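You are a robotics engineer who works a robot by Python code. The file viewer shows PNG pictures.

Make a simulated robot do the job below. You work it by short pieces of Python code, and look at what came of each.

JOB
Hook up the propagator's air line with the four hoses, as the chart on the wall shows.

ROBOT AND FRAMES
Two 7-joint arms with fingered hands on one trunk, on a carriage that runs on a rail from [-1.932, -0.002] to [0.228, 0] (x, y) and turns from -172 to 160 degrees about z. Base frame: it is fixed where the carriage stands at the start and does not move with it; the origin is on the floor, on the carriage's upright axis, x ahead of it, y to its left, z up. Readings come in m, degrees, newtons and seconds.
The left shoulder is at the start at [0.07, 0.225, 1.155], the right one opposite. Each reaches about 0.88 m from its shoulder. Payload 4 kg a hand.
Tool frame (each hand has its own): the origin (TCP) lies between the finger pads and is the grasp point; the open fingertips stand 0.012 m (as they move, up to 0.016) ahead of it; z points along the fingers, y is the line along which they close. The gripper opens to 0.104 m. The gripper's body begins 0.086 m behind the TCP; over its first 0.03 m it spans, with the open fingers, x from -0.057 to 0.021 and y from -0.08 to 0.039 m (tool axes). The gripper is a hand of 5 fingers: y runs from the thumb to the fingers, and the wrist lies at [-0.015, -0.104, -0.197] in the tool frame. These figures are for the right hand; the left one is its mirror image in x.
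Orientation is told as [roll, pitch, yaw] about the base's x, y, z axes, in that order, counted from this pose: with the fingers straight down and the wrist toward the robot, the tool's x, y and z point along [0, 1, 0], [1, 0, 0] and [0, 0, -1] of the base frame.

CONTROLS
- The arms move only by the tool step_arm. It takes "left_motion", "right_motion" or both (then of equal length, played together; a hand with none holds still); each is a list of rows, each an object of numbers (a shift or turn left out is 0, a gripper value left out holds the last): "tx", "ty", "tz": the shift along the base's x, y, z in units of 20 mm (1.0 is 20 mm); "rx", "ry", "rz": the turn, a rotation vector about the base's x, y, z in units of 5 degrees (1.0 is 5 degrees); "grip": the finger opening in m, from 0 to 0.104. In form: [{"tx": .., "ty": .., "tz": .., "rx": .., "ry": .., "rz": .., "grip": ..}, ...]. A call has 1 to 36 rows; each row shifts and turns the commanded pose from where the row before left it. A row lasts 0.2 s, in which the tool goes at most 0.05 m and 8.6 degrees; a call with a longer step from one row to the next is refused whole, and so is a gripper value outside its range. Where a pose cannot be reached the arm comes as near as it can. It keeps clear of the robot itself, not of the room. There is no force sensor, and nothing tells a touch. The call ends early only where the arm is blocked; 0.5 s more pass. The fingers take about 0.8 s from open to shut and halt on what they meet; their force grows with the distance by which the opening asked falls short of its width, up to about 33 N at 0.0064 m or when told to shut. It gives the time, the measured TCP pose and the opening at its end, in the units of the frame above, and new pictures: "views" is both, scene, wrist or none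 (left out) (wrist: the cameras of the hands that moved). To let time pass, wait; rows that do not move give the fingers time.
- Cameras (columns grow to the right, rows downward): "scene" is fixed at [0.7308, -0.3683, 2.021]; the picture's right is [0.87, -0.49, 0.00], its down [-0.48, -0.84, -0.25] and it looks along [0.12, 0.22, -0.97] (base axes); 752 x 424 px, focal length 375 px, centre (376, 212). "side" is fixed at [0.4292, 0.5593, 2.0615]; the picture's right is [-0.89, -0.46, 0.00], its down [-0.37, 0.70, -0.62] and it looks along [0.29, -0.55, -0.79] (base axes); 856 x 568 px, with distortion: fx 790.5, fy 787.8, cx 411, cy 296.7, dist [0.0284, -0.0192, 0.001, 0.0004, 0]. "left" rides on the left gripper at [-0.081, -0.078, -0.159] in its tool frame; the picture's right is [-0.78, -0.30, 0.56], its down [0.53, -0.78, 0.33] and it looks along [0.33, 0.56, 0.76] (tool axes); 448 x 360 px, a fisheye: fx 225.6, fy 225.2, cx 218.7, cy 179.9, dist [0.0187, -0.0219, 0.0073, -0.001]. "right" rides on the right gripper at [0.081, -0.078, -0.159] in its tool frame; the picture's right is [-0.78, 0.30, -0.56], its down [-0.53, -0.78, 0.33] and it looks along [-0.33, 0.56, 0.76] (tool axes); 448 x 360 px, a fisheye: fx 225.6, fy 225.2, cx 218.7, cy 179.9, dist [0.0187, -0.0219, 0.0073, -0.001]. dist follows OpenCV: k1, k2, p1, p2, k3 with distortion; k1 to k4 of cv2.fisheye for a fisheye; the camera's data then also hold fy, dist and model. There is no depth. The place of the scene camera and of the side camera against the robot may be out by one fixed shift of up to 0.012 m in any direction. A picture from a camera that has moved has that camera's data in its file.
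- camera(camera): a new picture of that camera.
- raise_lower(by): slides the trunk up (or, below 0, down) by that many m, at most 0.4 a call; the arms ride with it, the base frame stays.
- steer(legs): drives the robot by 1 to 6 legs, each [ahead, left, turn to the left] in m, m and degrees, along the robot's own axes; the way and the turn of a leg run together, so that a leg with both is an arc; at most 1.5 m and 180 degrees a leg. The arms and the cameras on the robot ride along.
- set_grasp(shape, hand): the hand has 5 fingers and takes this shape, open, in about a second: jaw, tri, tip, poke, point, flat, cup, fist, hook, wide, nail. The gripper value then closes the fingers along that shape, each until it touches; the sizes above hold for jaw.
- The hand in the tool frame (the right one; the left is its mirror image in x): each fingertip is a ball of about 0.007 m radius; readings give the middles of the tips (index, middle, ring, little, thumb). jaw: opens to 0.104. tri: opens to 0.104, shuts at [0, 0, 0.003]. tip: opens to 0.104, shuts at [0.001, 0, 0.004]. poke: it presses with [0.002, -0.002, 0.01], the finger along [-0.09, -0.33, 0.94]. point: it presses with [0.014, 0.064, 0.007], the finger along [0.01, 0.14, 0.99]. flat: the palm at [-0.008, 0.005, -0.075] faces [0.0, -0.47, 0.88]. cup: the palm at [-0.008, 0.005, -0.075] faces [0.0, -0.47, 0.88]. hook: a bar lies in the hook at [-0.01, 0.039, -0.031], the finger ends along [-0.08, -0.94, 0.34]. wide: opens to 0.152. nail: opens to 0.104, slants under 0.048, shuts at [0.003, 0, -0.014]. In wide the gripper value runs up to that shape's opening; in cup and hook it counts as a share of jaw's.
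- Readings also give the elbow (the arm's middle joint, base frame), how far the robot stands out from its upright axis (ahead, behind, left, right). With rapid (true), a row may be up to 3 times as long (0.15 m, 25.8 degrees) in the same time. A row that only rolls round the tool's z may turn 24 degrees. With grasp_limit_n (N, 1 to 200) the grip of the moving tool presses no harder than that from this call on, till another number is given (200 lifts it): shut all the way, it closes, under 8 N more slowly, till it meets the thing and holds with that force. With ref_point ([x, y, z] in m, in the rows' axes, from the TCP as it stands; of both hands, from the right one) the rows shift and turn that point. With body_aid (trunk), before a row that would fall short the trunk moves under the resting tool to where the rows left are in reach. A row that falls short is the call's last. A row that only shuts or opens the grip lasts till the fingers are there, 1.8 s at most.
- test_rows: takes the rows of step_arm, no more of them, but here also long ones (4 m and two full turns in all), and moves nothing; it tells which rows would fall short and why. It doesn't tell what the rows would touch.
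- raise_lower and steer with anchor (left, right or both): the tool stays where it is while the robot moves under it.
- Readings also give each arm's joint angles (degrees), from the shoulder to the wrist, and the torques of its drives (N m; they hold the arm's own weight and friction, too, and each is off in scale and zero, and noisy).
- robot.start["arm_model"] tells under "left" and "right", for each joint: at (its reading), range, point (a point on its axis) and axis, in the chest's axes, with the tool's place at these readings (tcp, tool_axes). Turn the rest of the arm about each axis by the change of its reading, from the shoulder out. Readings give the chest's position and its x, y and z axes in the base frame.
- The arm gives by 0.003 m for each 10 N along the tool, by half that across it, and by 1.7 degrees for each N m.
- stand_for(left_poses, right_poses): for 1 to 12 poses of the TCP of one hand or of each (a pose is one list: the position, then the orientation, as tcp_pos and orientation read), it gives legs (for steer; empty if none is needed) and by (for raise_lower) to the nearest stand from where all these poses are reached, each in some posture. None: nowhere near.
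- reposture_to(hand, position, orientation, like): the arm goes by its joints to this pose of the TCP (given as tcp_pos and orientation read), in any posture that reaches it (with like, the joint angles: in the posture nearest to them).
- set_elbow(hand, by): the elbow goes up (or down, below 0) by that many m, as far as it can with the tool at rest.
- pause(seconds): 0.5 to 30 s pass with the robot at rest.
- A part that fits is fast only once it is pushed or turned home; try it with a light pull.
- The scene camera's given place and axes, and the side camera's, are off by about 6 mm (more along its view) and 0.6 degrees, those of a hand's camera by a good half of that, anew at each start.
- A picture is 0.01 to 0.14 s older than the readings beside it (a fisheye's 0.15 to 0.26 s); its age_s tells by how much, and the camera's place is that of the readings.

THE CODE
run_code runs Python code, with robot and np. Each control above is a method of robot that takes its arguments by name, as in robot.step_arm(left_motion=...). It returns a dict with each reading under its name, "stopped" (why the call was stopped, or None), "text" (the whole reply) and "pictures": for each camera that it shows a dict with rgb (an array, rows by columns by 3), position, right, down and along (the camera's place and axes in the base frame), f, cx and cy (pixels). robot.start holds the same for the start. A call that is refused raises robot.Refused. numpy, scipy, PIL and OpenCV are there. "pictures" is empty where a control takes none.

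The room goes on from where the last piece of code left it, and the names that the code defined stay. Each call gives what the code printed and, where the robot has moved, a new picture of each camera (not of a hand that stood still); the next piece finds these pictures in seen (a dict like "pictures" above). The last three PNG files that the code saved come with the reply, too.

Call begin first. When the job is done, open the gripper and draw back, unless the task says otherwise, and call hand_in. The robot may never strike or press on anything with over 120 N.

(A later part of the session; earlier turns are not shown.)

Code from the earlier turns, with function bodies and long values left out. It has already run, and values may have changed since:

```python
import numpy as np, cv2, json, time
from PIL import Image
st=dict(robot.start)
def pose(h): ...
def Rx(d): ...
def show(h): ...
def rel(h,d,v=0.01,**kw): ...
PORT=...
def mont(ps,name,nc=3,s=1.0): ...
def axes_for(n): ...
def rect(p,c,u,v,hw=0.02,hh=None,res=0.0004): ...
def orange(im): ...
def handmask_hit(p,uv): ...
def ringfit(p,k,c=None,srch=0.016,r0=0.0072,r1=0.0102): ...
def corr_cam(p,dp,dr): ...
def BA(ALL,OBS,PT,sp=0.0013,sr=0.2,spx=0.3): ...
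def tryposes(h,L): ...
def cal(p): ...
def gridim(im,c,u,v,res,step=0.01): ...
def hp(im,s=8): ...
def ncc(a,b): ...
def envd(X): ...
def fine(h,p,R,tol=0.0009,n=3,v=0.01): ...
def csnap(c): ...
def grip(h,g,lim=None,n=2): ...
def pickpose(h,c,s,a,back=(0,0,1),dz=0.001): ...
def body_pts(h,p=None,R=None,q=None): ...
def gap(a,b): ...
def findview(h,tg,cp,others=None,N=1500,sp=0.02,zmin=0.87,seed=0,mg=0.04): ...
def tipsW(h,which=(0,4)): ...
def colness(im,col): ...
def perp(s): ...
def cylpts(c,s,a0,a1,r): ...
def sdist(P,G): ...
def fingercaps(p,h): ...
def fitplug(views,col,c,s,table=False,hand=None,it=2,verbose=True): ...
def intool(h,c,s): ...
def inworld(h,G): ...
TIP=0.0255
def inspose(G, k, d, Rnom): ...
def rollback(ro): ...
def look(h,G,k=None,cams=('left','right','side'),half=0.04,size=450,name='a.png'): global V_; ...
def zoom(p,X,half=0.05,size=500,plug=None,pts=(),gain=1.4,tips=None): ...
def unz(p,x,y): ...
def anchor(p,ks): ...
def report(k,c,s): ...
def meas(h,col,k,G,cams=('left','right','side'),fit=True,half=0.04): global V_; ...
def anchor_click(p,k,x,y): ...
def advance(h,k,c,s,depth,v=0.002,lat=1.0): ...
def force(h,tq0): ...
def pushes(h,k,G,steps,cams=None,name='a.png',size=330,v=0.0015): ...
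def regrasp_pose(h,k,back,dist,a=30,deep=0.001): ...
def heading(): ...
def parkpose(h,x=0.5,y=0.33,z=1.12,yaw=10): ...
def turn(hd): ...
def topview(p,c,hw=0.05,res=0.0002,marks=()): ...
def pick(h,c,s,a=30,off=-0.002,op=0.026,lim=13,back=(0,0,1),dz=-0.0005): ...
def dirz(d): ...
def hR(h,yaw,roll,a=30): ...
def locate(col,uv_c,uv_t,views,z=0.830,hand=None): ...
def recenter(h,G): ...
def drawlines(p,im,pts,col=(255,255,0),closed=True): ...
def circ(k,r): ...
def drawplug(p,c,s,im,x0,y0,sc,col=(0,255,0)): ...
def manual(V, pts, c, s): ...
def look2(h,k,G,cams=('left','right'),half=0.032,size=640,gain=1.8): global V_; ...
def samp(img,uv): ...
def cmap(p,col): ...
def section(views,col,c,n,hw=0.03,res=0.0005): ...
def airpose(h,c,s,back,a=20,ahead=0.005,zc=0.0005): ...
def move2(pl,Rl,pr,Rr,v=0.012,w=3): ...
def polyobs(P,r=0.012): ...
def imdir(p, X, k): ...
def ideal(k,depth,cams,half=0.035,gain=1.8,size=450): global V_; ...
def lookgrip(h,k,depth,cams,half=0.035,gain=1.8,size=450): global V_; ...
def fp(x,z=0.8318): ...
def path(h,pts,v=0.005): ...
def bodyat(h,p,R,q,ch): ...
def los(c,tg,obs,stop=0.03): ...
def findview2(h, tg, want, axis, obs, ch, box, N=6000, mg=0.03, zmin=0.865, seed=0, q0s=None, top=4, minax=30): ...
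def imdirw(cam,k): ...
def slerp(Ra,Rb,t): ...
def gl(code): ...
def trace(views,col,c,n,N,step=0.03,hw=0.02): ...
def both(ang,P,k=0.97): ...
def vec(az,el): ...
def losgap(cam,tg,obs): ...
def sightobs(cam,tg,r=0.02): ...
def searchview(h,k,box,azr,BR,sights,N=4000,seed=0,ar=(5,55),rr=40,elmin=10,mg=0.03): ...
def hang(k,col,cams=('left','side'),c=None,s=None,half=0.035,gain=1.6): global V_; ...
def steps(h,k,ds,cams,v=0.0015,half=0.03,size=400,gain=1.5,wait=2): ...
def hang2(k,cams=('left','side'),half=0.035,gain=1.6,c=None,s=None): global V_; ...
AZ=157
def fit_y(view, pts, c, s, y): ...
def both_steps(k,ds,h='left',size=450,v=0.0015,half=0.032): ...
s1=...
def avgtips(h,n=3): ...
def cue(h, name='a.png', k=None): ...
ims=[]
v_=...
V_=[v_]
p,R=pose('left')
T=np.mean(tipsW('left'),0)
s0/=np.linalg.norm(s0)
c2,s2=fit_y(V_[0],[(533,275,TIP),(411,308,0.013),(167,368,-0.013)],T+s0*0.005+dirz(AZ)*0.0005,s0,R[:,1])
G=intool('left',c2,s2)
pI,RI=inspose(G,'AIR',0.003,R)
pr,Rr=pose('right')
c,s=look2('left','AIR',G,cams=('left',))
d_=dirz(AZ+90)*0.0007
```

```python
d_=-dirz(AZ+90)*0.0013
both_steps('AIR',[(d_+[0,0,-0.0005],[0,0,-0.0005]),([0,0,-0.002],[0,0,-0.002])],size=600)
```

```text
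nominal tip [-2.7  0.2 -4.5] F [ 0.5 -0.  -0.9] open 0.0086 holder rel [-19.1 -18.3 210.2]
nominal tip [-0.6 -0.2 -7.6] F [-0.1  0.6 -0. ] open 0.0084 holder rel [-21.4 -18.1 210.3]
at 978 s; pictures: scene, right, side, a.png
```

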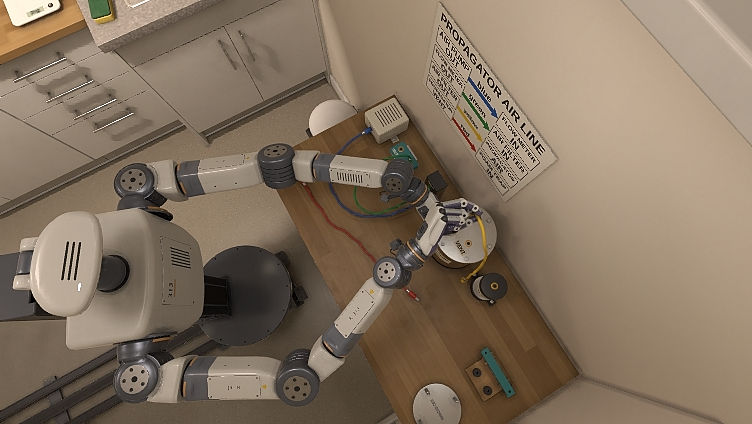

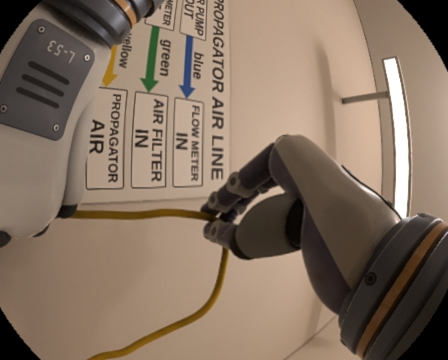

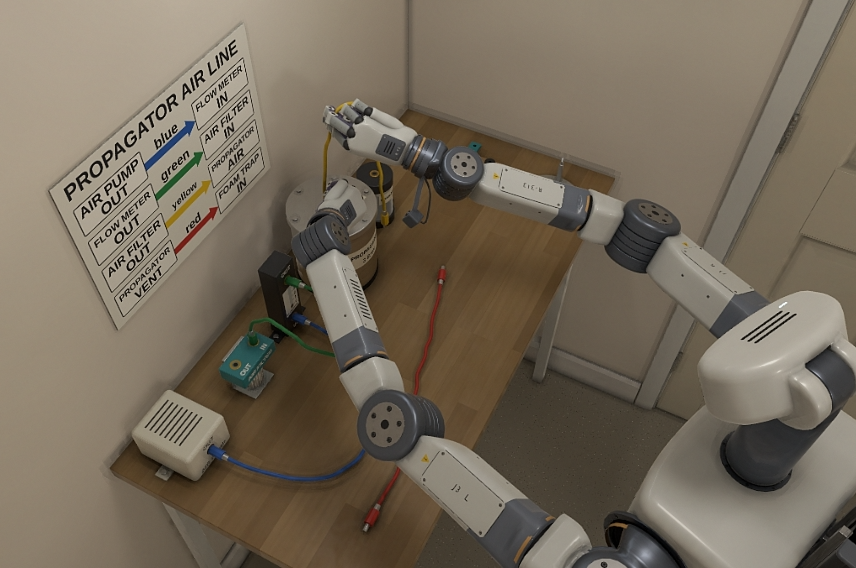

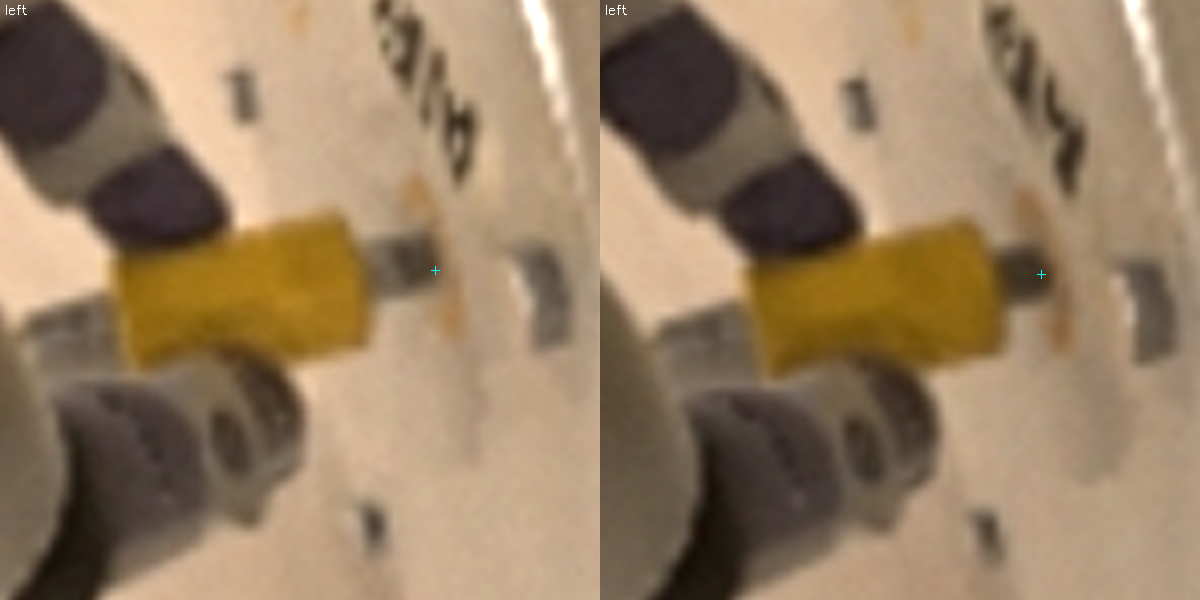

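```python
d_=-dirz(AZ+90)*0.0008
both_steps('AIR',[(d_+[0,0,-0.002],[0,0,-0.004])],size=600); Image.open('a.png').save('b.png')
grip('left',0.026,lim=13,n=3)
T=avgtips('left'); m_=T-PORT['AIR']; print(np.round(m_*1000,1),'deep',round(-m_@dirz(AZ)*1000,1),'toward index',round(m_@dirz(AZ+90)*1000,1))
lookgrip('left','AIR',0.008,['left'],size=640)
```

```text
nominal tip [ 0.4  0.8 -7.8] F [ 0.1  0.1 -1.8] open 0.0083 holder rel [-21.3 -20.8 206.3]
left opening 0.0275 tips [-0.0003, 0.0211, 0.0043] [0.0089, -0.0051, -0.0481] [-0.0003, -0.0211, 0.0034]
[ 1.2  1.4 21.2] deep 0.6 toward index -1.8
tips mid rel port mm [ 0.8  0.8 22.3]
at 985 s; pictures: scene, right, left, side, b.png, a.png
```

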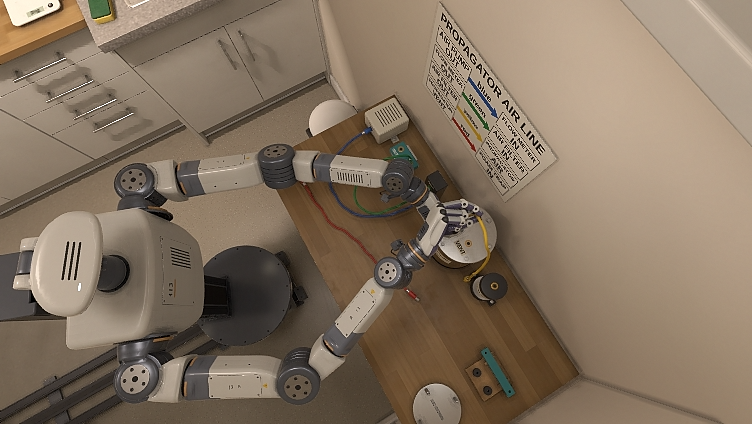

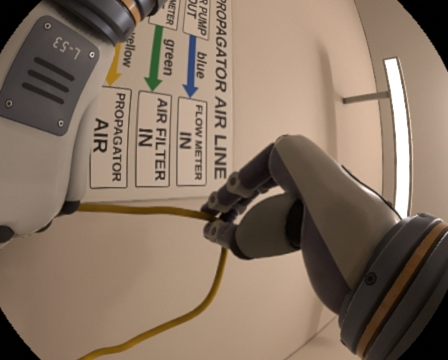

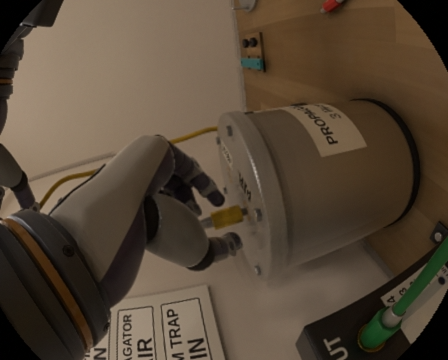

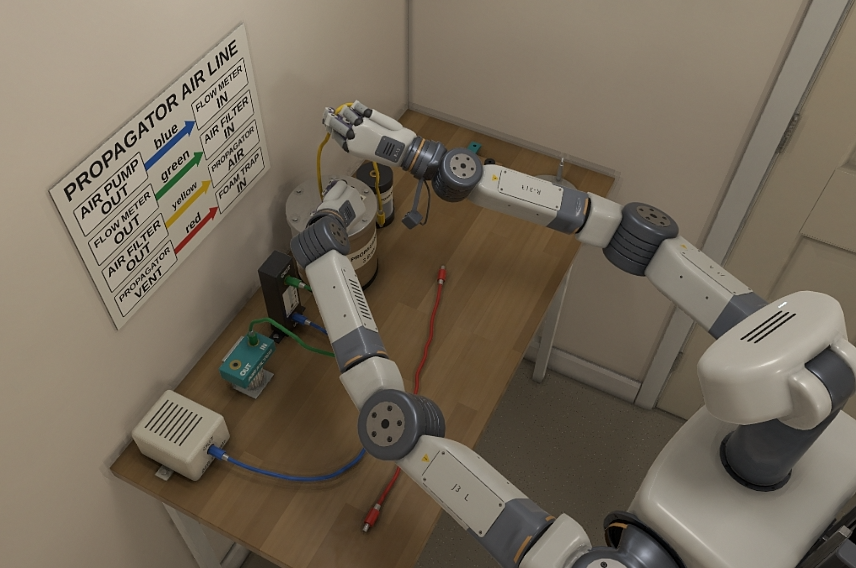

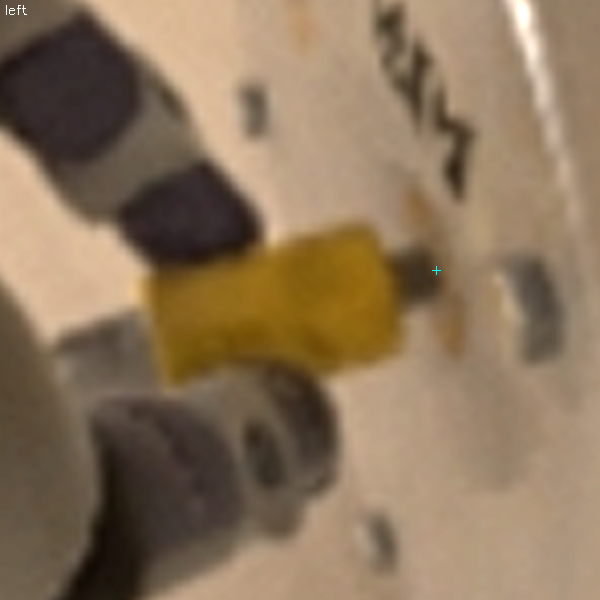

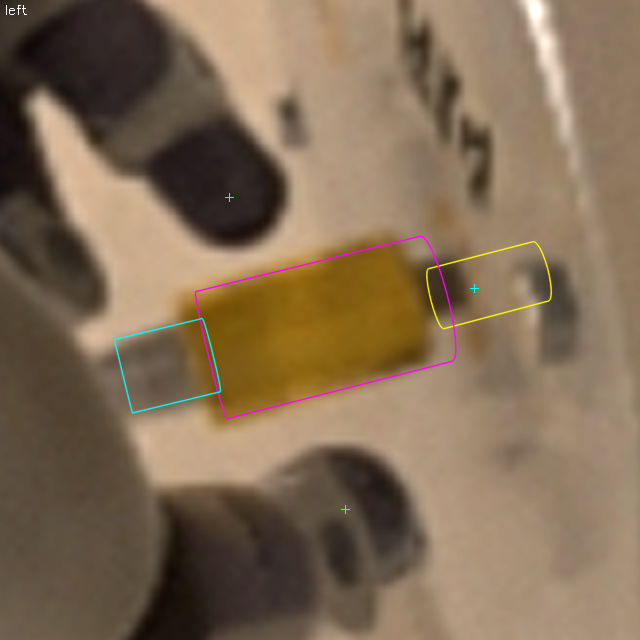

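```python
rel('left',dirz(AZ+90)*0.0012+[0,0,0.0015],v=0.002)
grip('left',0,lim=10,n=3); grip('left',0,lim=18); grip('left',0,lim=26)
G=intool('left',PORT['AIR']+[0,0,0.0175],[0,0,-1])
lookgrip('left','AIR',0.008,['left'],size=640)
```

```text
left opening 0.0117 tips [-0.001, 0.0113, 0.0042] [0.0081, -0.0024, -0.0572] [-0.0004, -0.0128, 0.0039]
left opening 0.0107 tips [-0.001, 0.0113, 0.0042] [0.0076, -0.0017, -0.0578] [0.0003, -0.0121, 0.0014]
left opening 0.01 tips [-0.001, 0.0113, 0.0042] [0.0076, -0.0017, -0.0578] [-0.0006, -0.0117, 0.0012]
tips mid rel port mm [-0.2  0.7 22.4]
at 991 s; pictures: scene, left, side, a.png
```

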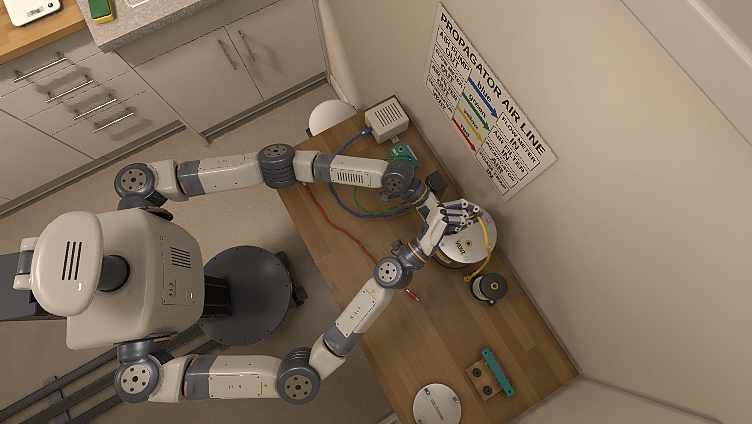

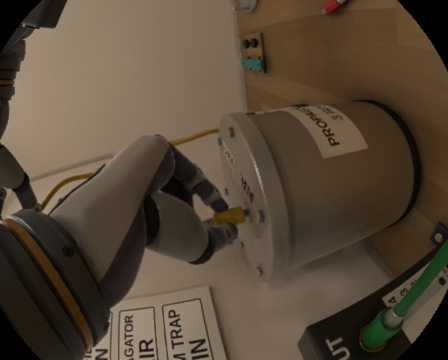

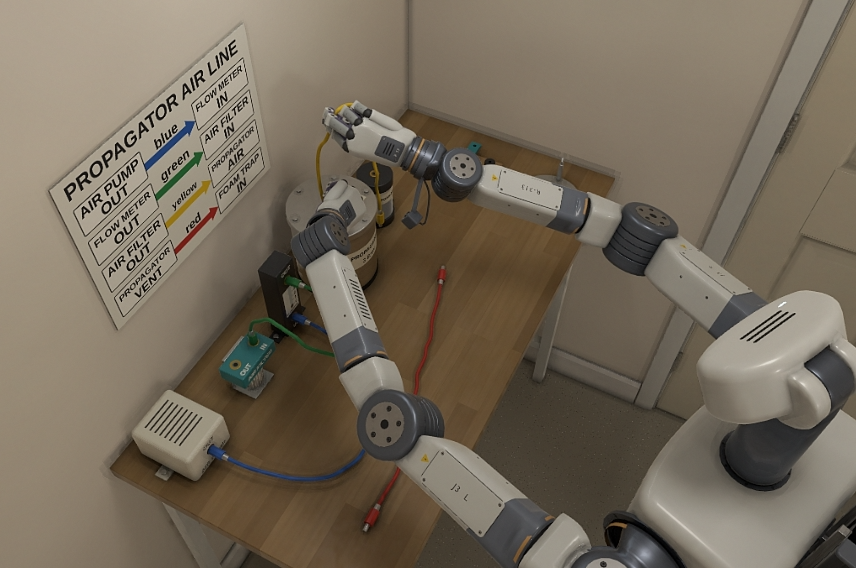

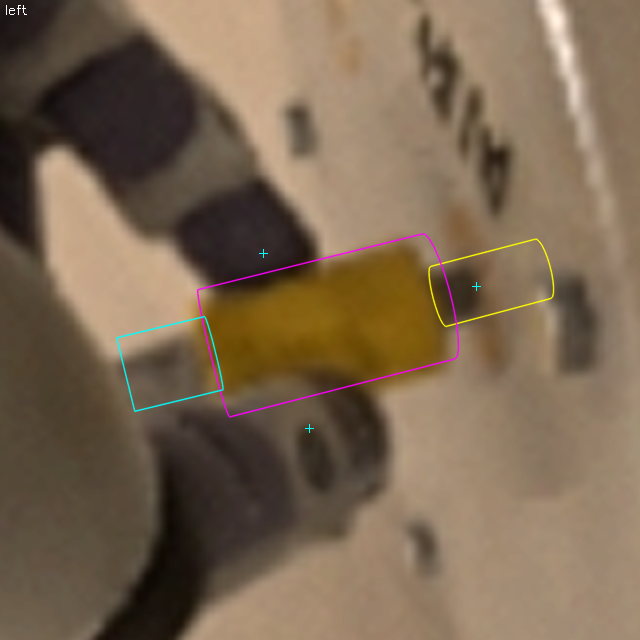

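```python
pushes('left','AIR',G,[0.003,0.003,0.003,0.002],cams=['left'],size=420)
```

```text
step 0.003 nominal tip [ 0.3 -0.5 -8.6] F [ 0.5 -0.2 -5.1] open 0.0099 [-0.001, 0.0113, 0.0042] [-0.0009, -0.0121, 0.0017]
step 0.003 nominal tip [-1.3 -0.4 -9.2] F [ 2.  -1.6 -8.5] open 0.0099 [-0.001, 0.0113, 0.0042] [-0.0009, -0.0121, 0.0017]
step 0.003 nominal tip [ -1.   -2.3 -10.3] F [ 1.1 -1.  -9.6] open 0.0097 [-0.001, 0.0113, 0.0042] [0.0017, -0.0125, 0.0021]
step 0.002 nominal tip [ -2.8  -0.8 -10.6] F [  0.6   0.7 -12.5] open 0.0099 [-0.001, 0.0113, 0.0042] [0.0017, -0.0125, 0.0021]
at 995 s; pictures: scene, left, side, a.png
```

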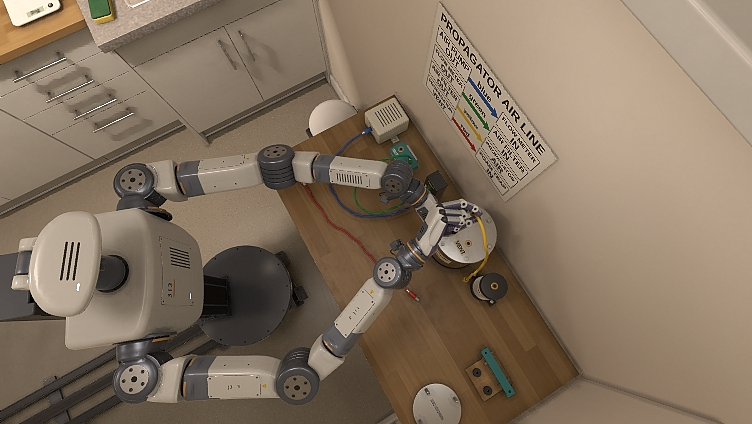

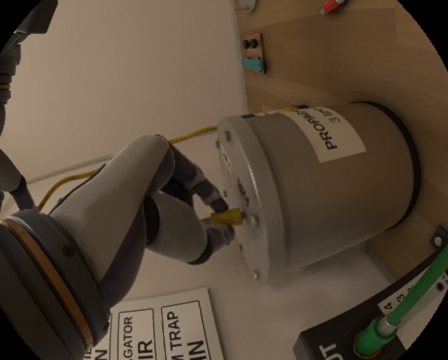

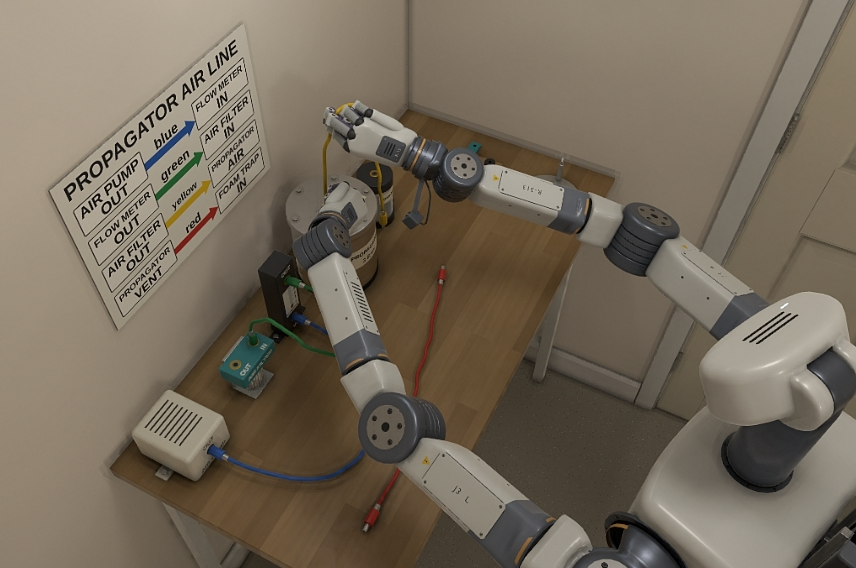

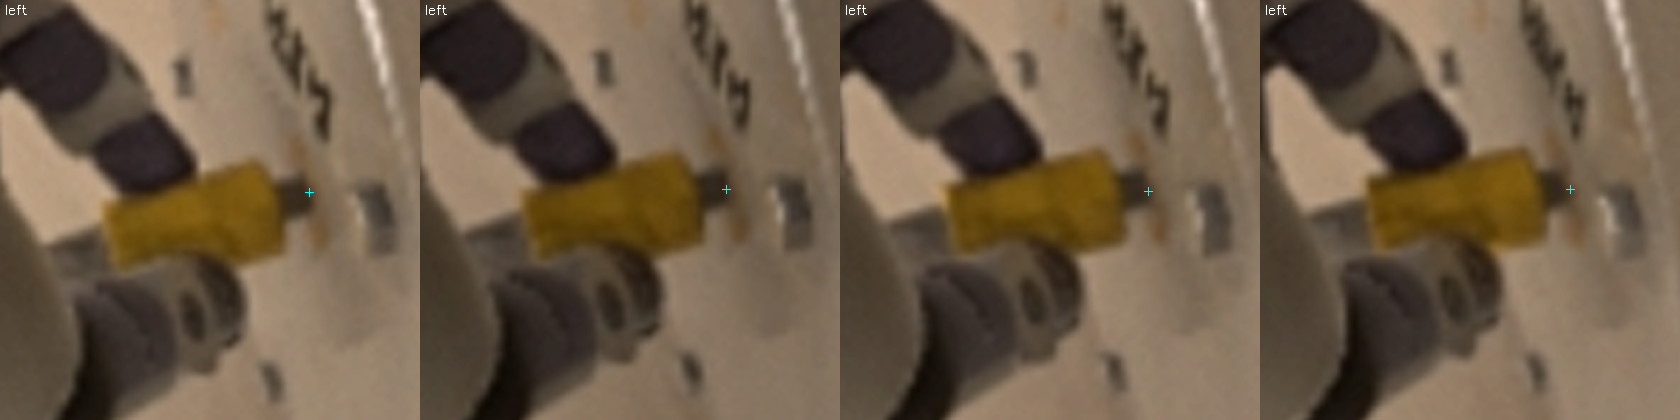

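```python
pushes('left','AIR',G,[np.array([0.002,0.0017,0]),np.array([0.0008,0.0007,-0.0012]),np.array([0.0004,0.0004,-0.0015])],cams=['left'],size=520)
```

```text
step [0.002  0.0017 0.    ] nominal tip [ -1.5   0.  -10.9] F [0.1 1.1 1.2] open 0.0098 [-0.001, 0.0113, 0.0042] [0.0008, -0.012, 0.0023]
step [ 0.0008  0.0007 -0.0012] nominal tip [ -0.9   0.5 -10.9] F [1.6 0.5 0.1] open 0.0098 [-0.001, 0.0113, 0.0042] [0.0008, -0.012, 0.0023]
step [ 0.0004  0.0004 -0.0015] nominal tip [  0.1   0.7 -14.9] F [1.8 0.6 0.1] open 0.0098 [-0.001, 0.0113, 0.0042] [-0.0001, -0.0128, 0.0015]
at 998 s; pictures: scene, side, a.png
```

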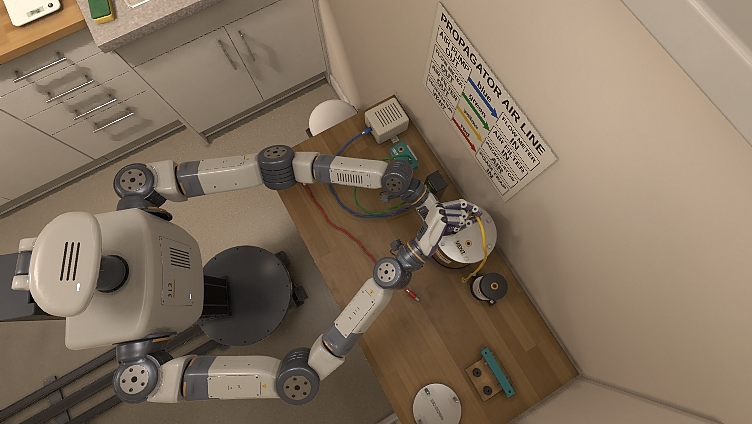

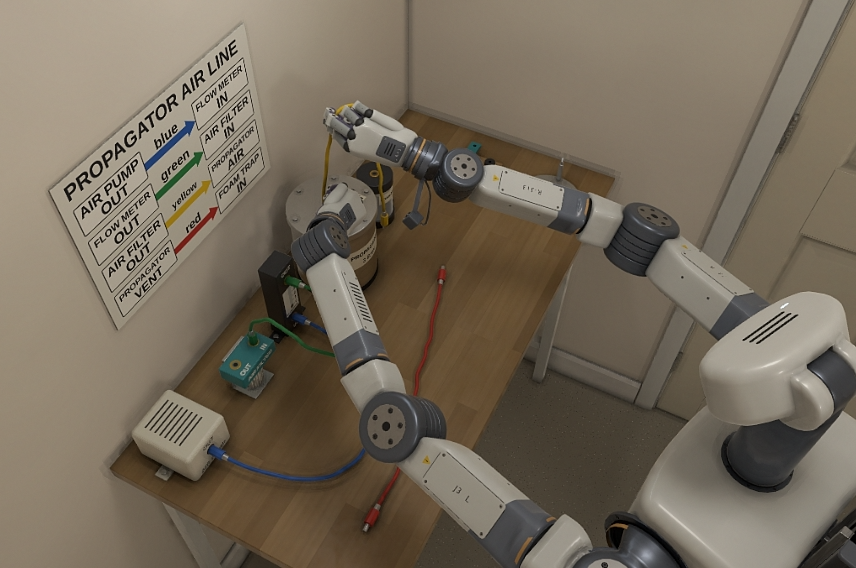

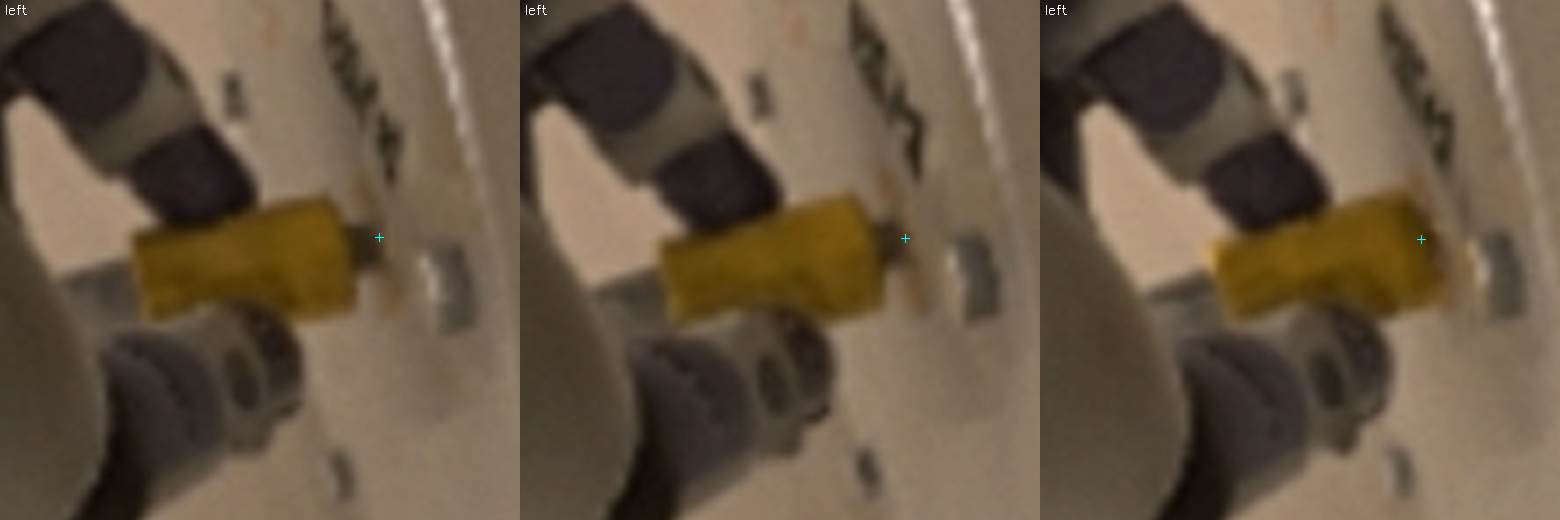

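```python
pushes('left','AIR',G,[0.001,np.array([-0.002,-0.002,0.008]),-0.004,-0.003,0.004],cams=['left'],v=0.003,size=380)
```

```text
step 0.001 nominal tip [  0.3   0.7 -15.1] F [0.1 0.1 0.3] open 0.0098 [-0.001, 0.0113, 0.0042] [-0.0001, -0.0128, 0.0015]
step [-0.002 -0.002  0.008] nominal tip [ -0.4   0.5 -11.7] F [-0.1 -2.8  8.8] open 0.0097 [-0.001, 0.0113, 0.0042] [-0.0016, -0.0117, 0.0023]
step -0.004 nominal tip [ -0.1  -0.9 -11.1] F [-0.2 -2.6 19.1] open 0.0092 [-0.001, 0.0113, 0.0042] [-0.0041, -0.0118, 0.002]
step -0.003 nominal tip [ 0.8  0.3 -8.6] F [ 0.2 -2.8 23.2] open 0.0093 [-0.001, 0.0113, 0.0042] [-0.0039, -0.012, 0.0025]
step 0.004 nominal tip [ 0.9  0.4 -9. ] F [ 1.7 -2.3 16.3] open 0.0093 [-0.001, 0.0113, 0.0042] [-0.0028, -0.0117, 0.0024]
at 1005 s; pictures: scene, left, side, a.png
```

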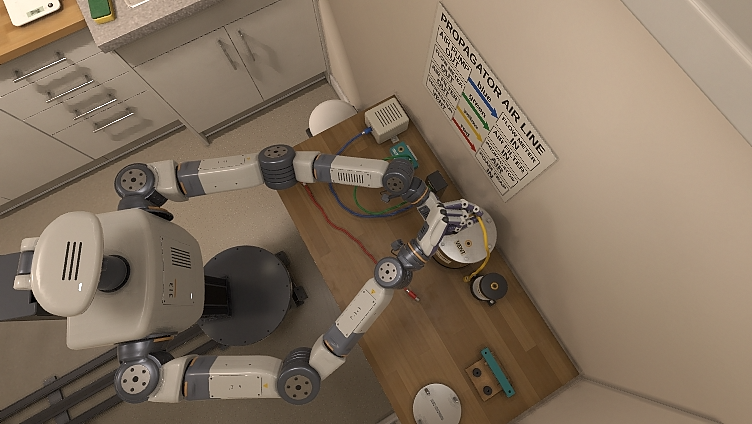

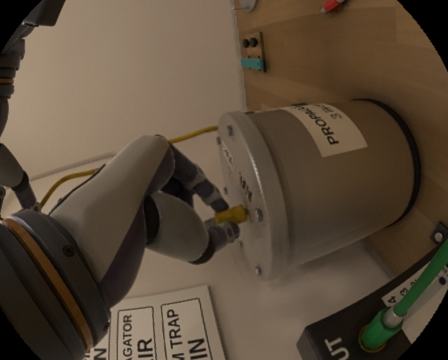

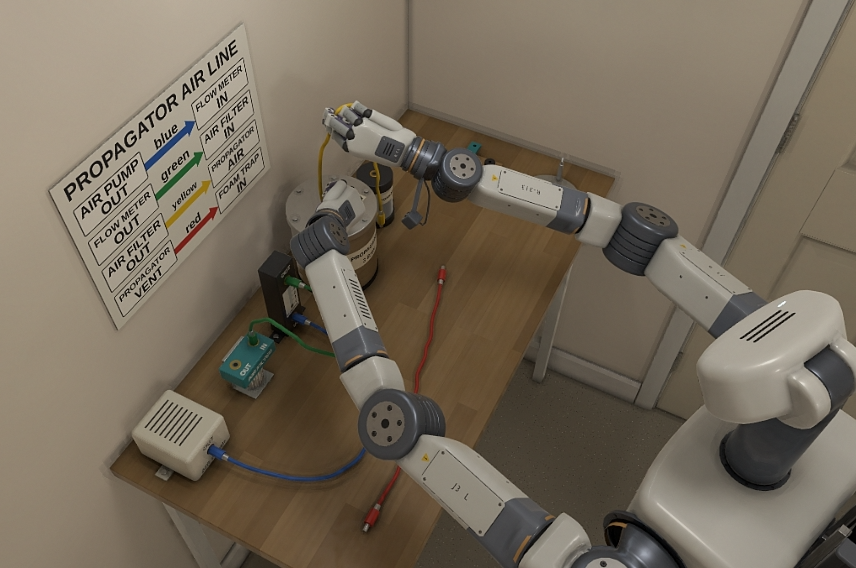

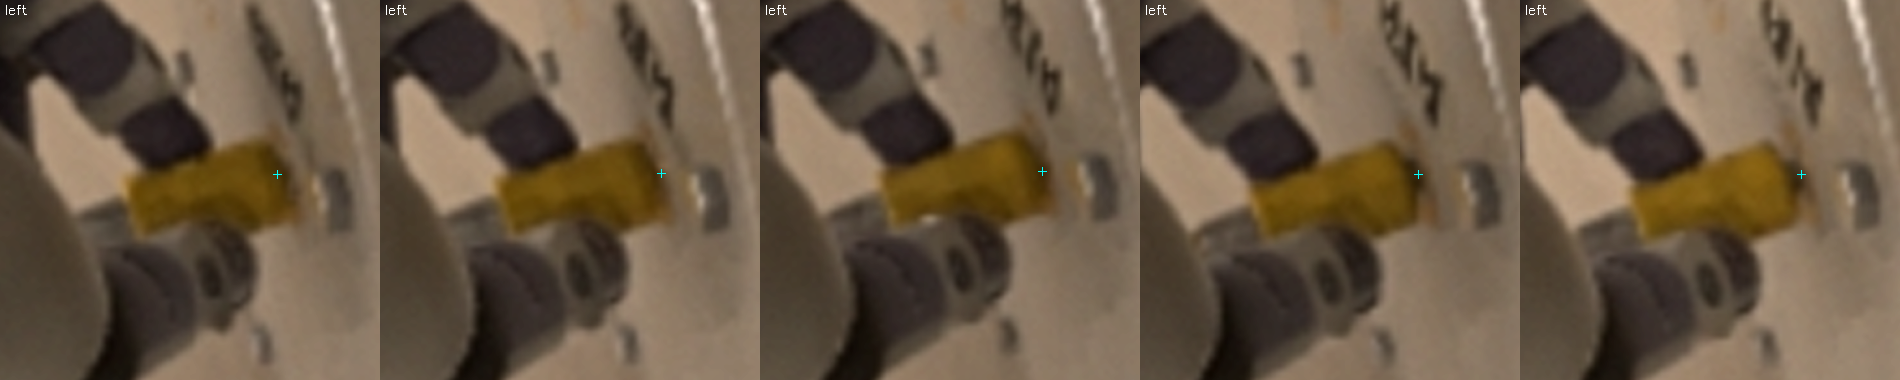

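```python
pushes('left','AIR',G,[0.003,0.003,0.003,np.array([0.001,0.001,-0.003])],cams=['left'],v=0.002,size=460)
```

```text
step 0.003 nominal tip [  0.8   0.3 -10.2] F [-2.2  2.6 -5.3] open 0.0092 [-0.001, 0.0113, 0.0042] [-0.0006, -0.0119, 0.0021]
step 0.003 nominal tip [-0.3 -0.6 -9.6] F [-1.9  3.6 -9.6] open 0.0092 [-0.001, 0.0113, 0.0042] [0.0003, -0.0117, 0.0019]
step 0.003 nominal tip [ -1.7  -0.8 -12.4] F [ -1.1   2.7 -12.6] open 0.0091 [-0.001, 0.0113, 0.0042] [0.0014, -0.012, 0.002]
step [ 0.001  0.001 -0.003] nominal tip [ -1.4  -1.7 -13.8] F [ -1.2   3.3 -14.9] open 0.0092 [-0.001, 0.0113, 0.0042] [0.0023, -0.0124, 0.0018]
at 1010 s; pictures: scene, left, side, a.png
```

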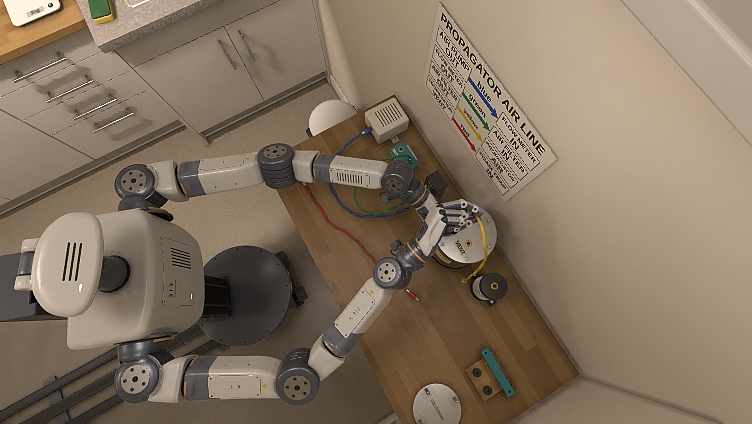

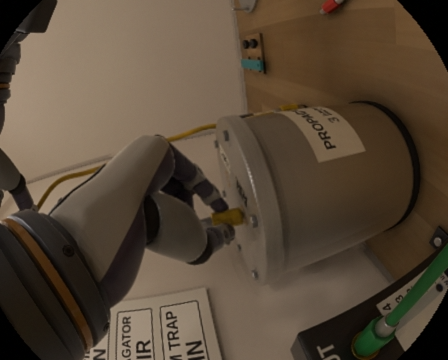

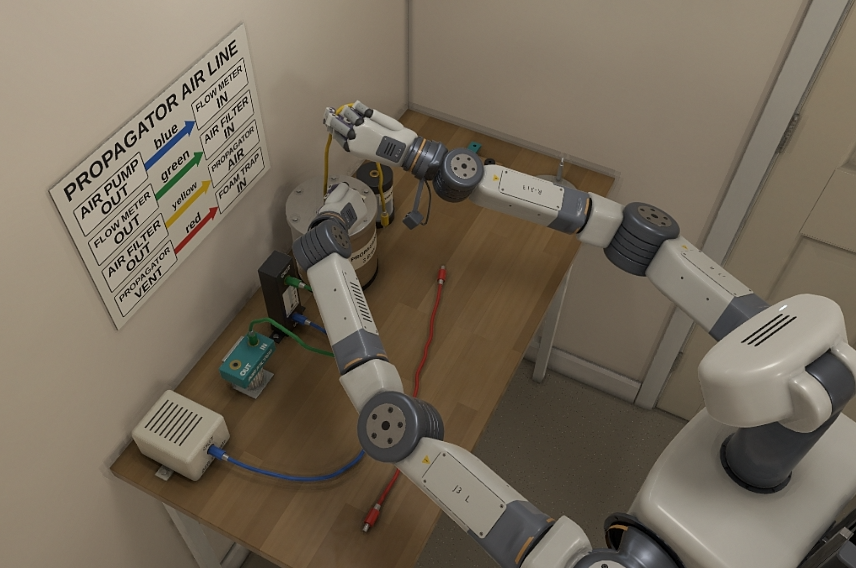

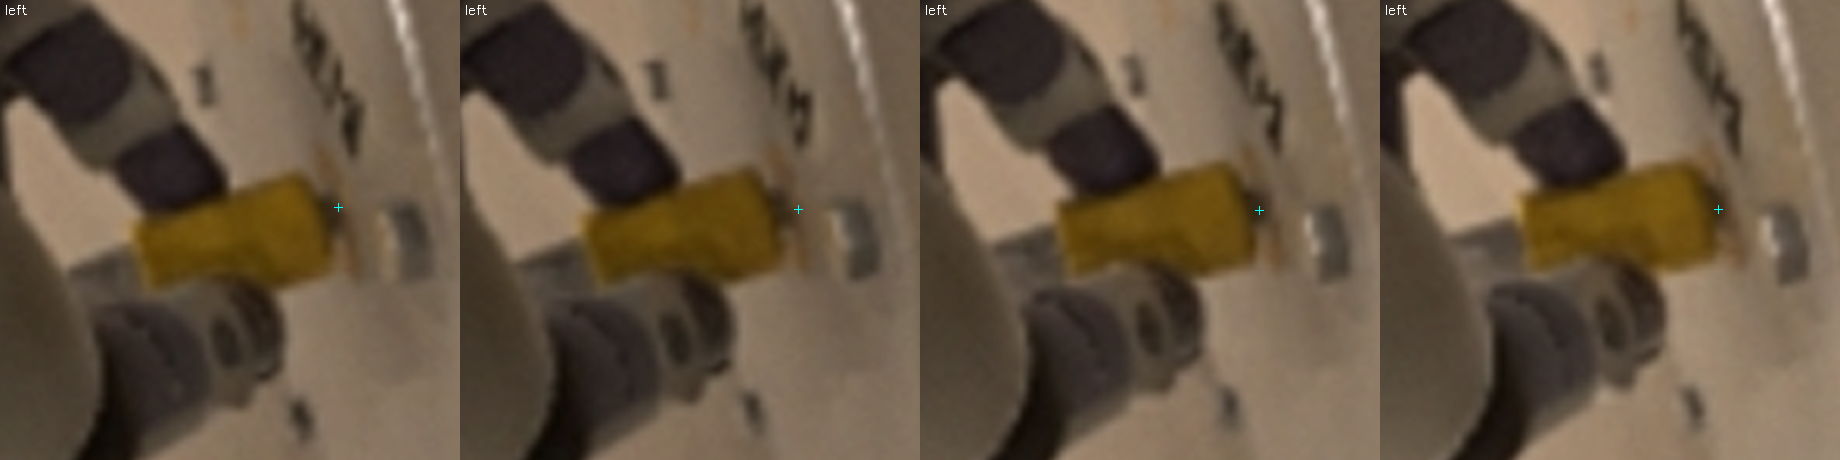

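```python
pushes('left','AIR',G,[np.array([0.0015,0.002,-0.001]),np.array([0.0005,0.0005,-0.002])],cams=['left'],v=0.002,size=600)
```

```text
step [ 0.0015  0.002  -0.001 ] nominal tip [ -0.   -0.9 -12.2] F [-0.1  1.9 -0.2] open 0.0093 [-0.001, 0.0113, 0.0042] [0.0009, -0.0119, 0.0016]
step [ 0.0005  0.0005 -0.002 ] nominal tip [ -0.9   0.7 -13.5] F [ 1.3  1.3 -3.1] open 0.0093 [-0.001, 0.0113, 0.0042] [0.0009, -0.0119, 0.0016]
at 1015 s; pictures: scene, side, a.png
```

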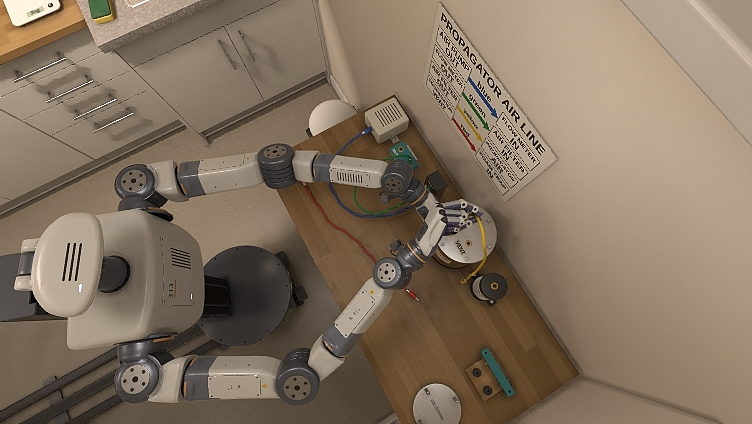

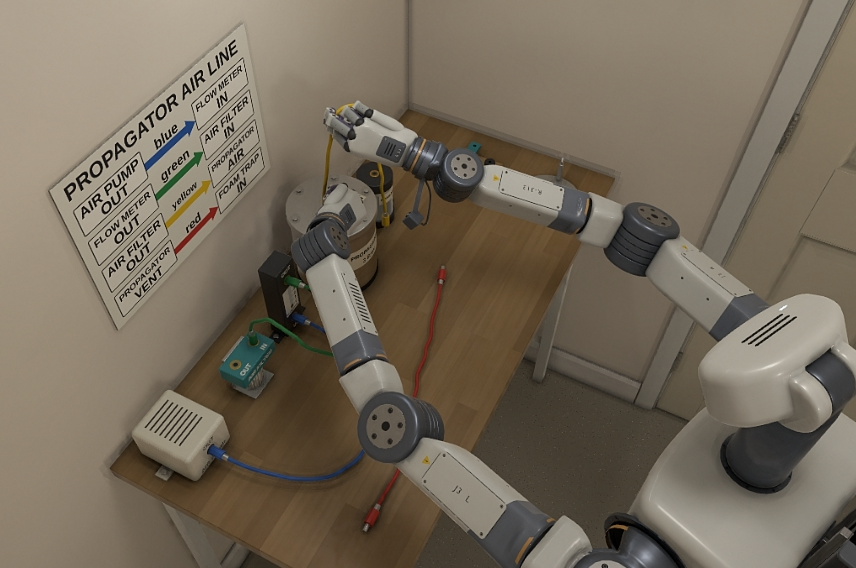

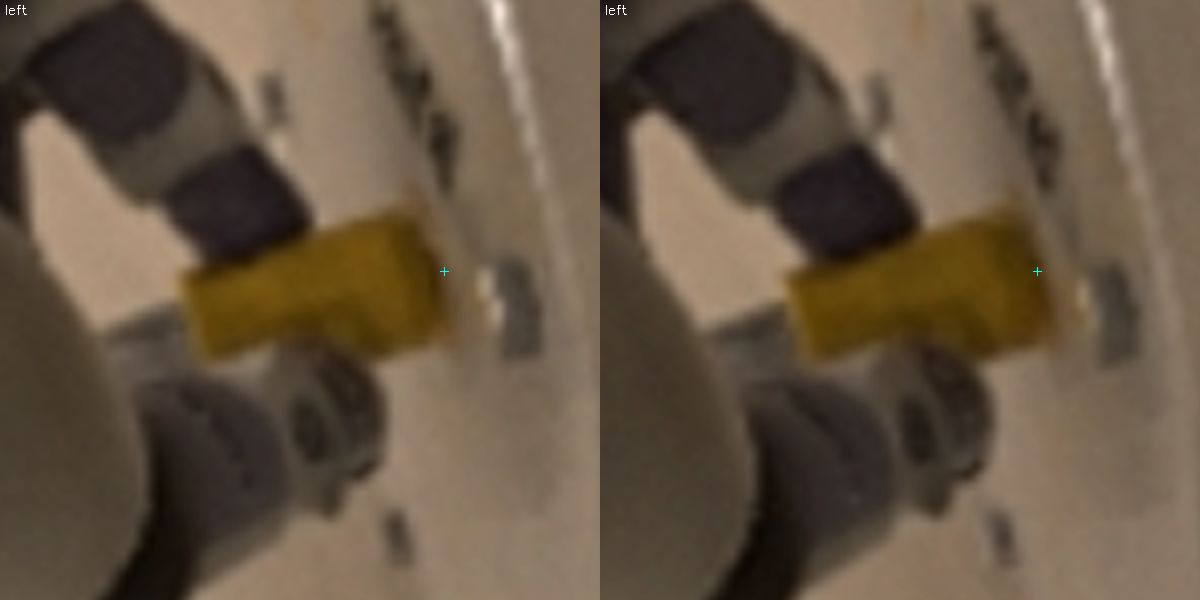

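```python
pushes('left','AIR',G,[0.0015,np.array([-0.002,-0.002,0.008]),-0.003],cams=['left'],v=0.002,size=500)
a1=np.array(Image.open('a.png'))
rel('right',[0,0,-0.008],v=0.004)
grip('left',0.03,lim=10,n=3)
p=csnap('left'); mont([a1,zoom(p,PORT['AIR']+[0,0,0.015],0.032,500,None,[PORT['AIR']])],'a.png',1)
show('left');show('right')
```

```text
step 0.0015 nominal tip [ -0.7   0.5 -14. ] F [ 1.6 -1.6 -1.6] open 0.0093 [-0.001, 0.0113, 0.0042] [0.0009, -0.0119, 0.0016]
step [-0.002 -0.002  0.008] nominal tip [ -1.2   0.6 -13.4] F [-2.  -0.1  6.2] open 0.0093 [-0.001, 0.0113, 0.0042] [-0.0012, -0.0115, 0.0025]
step -0.003 nominal tip [ -0.2  -0.7 -12.7] F [-0.5 -0.6 11.7] open 0.0093 [-0.001, 0.0113, 0.0042] [-0.0012, -0.0115, 0.0025]
left opening 0.0314 tips [0.0003, 0.0227, 0.0039] [0.0091, -0.0041, -0.0472] [0.0002, -0.0229, 0.002]
left [ 1.0387 -0.2775  1.0172] [57.0, -2.8, -113.3] open 0.0314 q [83.1, 4.8, -56.2, 31.3, 92.4, -41.9, -104.2] elb [0.6892, 0.0824, 1.0839] chest [0.2233, 0.0005, 1.1124]
right [ 1.0179 -0.3     1.2166] [-89.1, -34.9, 68.6] open 0.0 q [83.8, 13.6, -64.7, 58.2, -37.1, -9.9, 45.2] elb [0.5041, -0.4096, 1.0842] chest [0.2233, 0.0005, 1.1124]
at 1023 s; pictures: scene, right, left, side, a.png
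```

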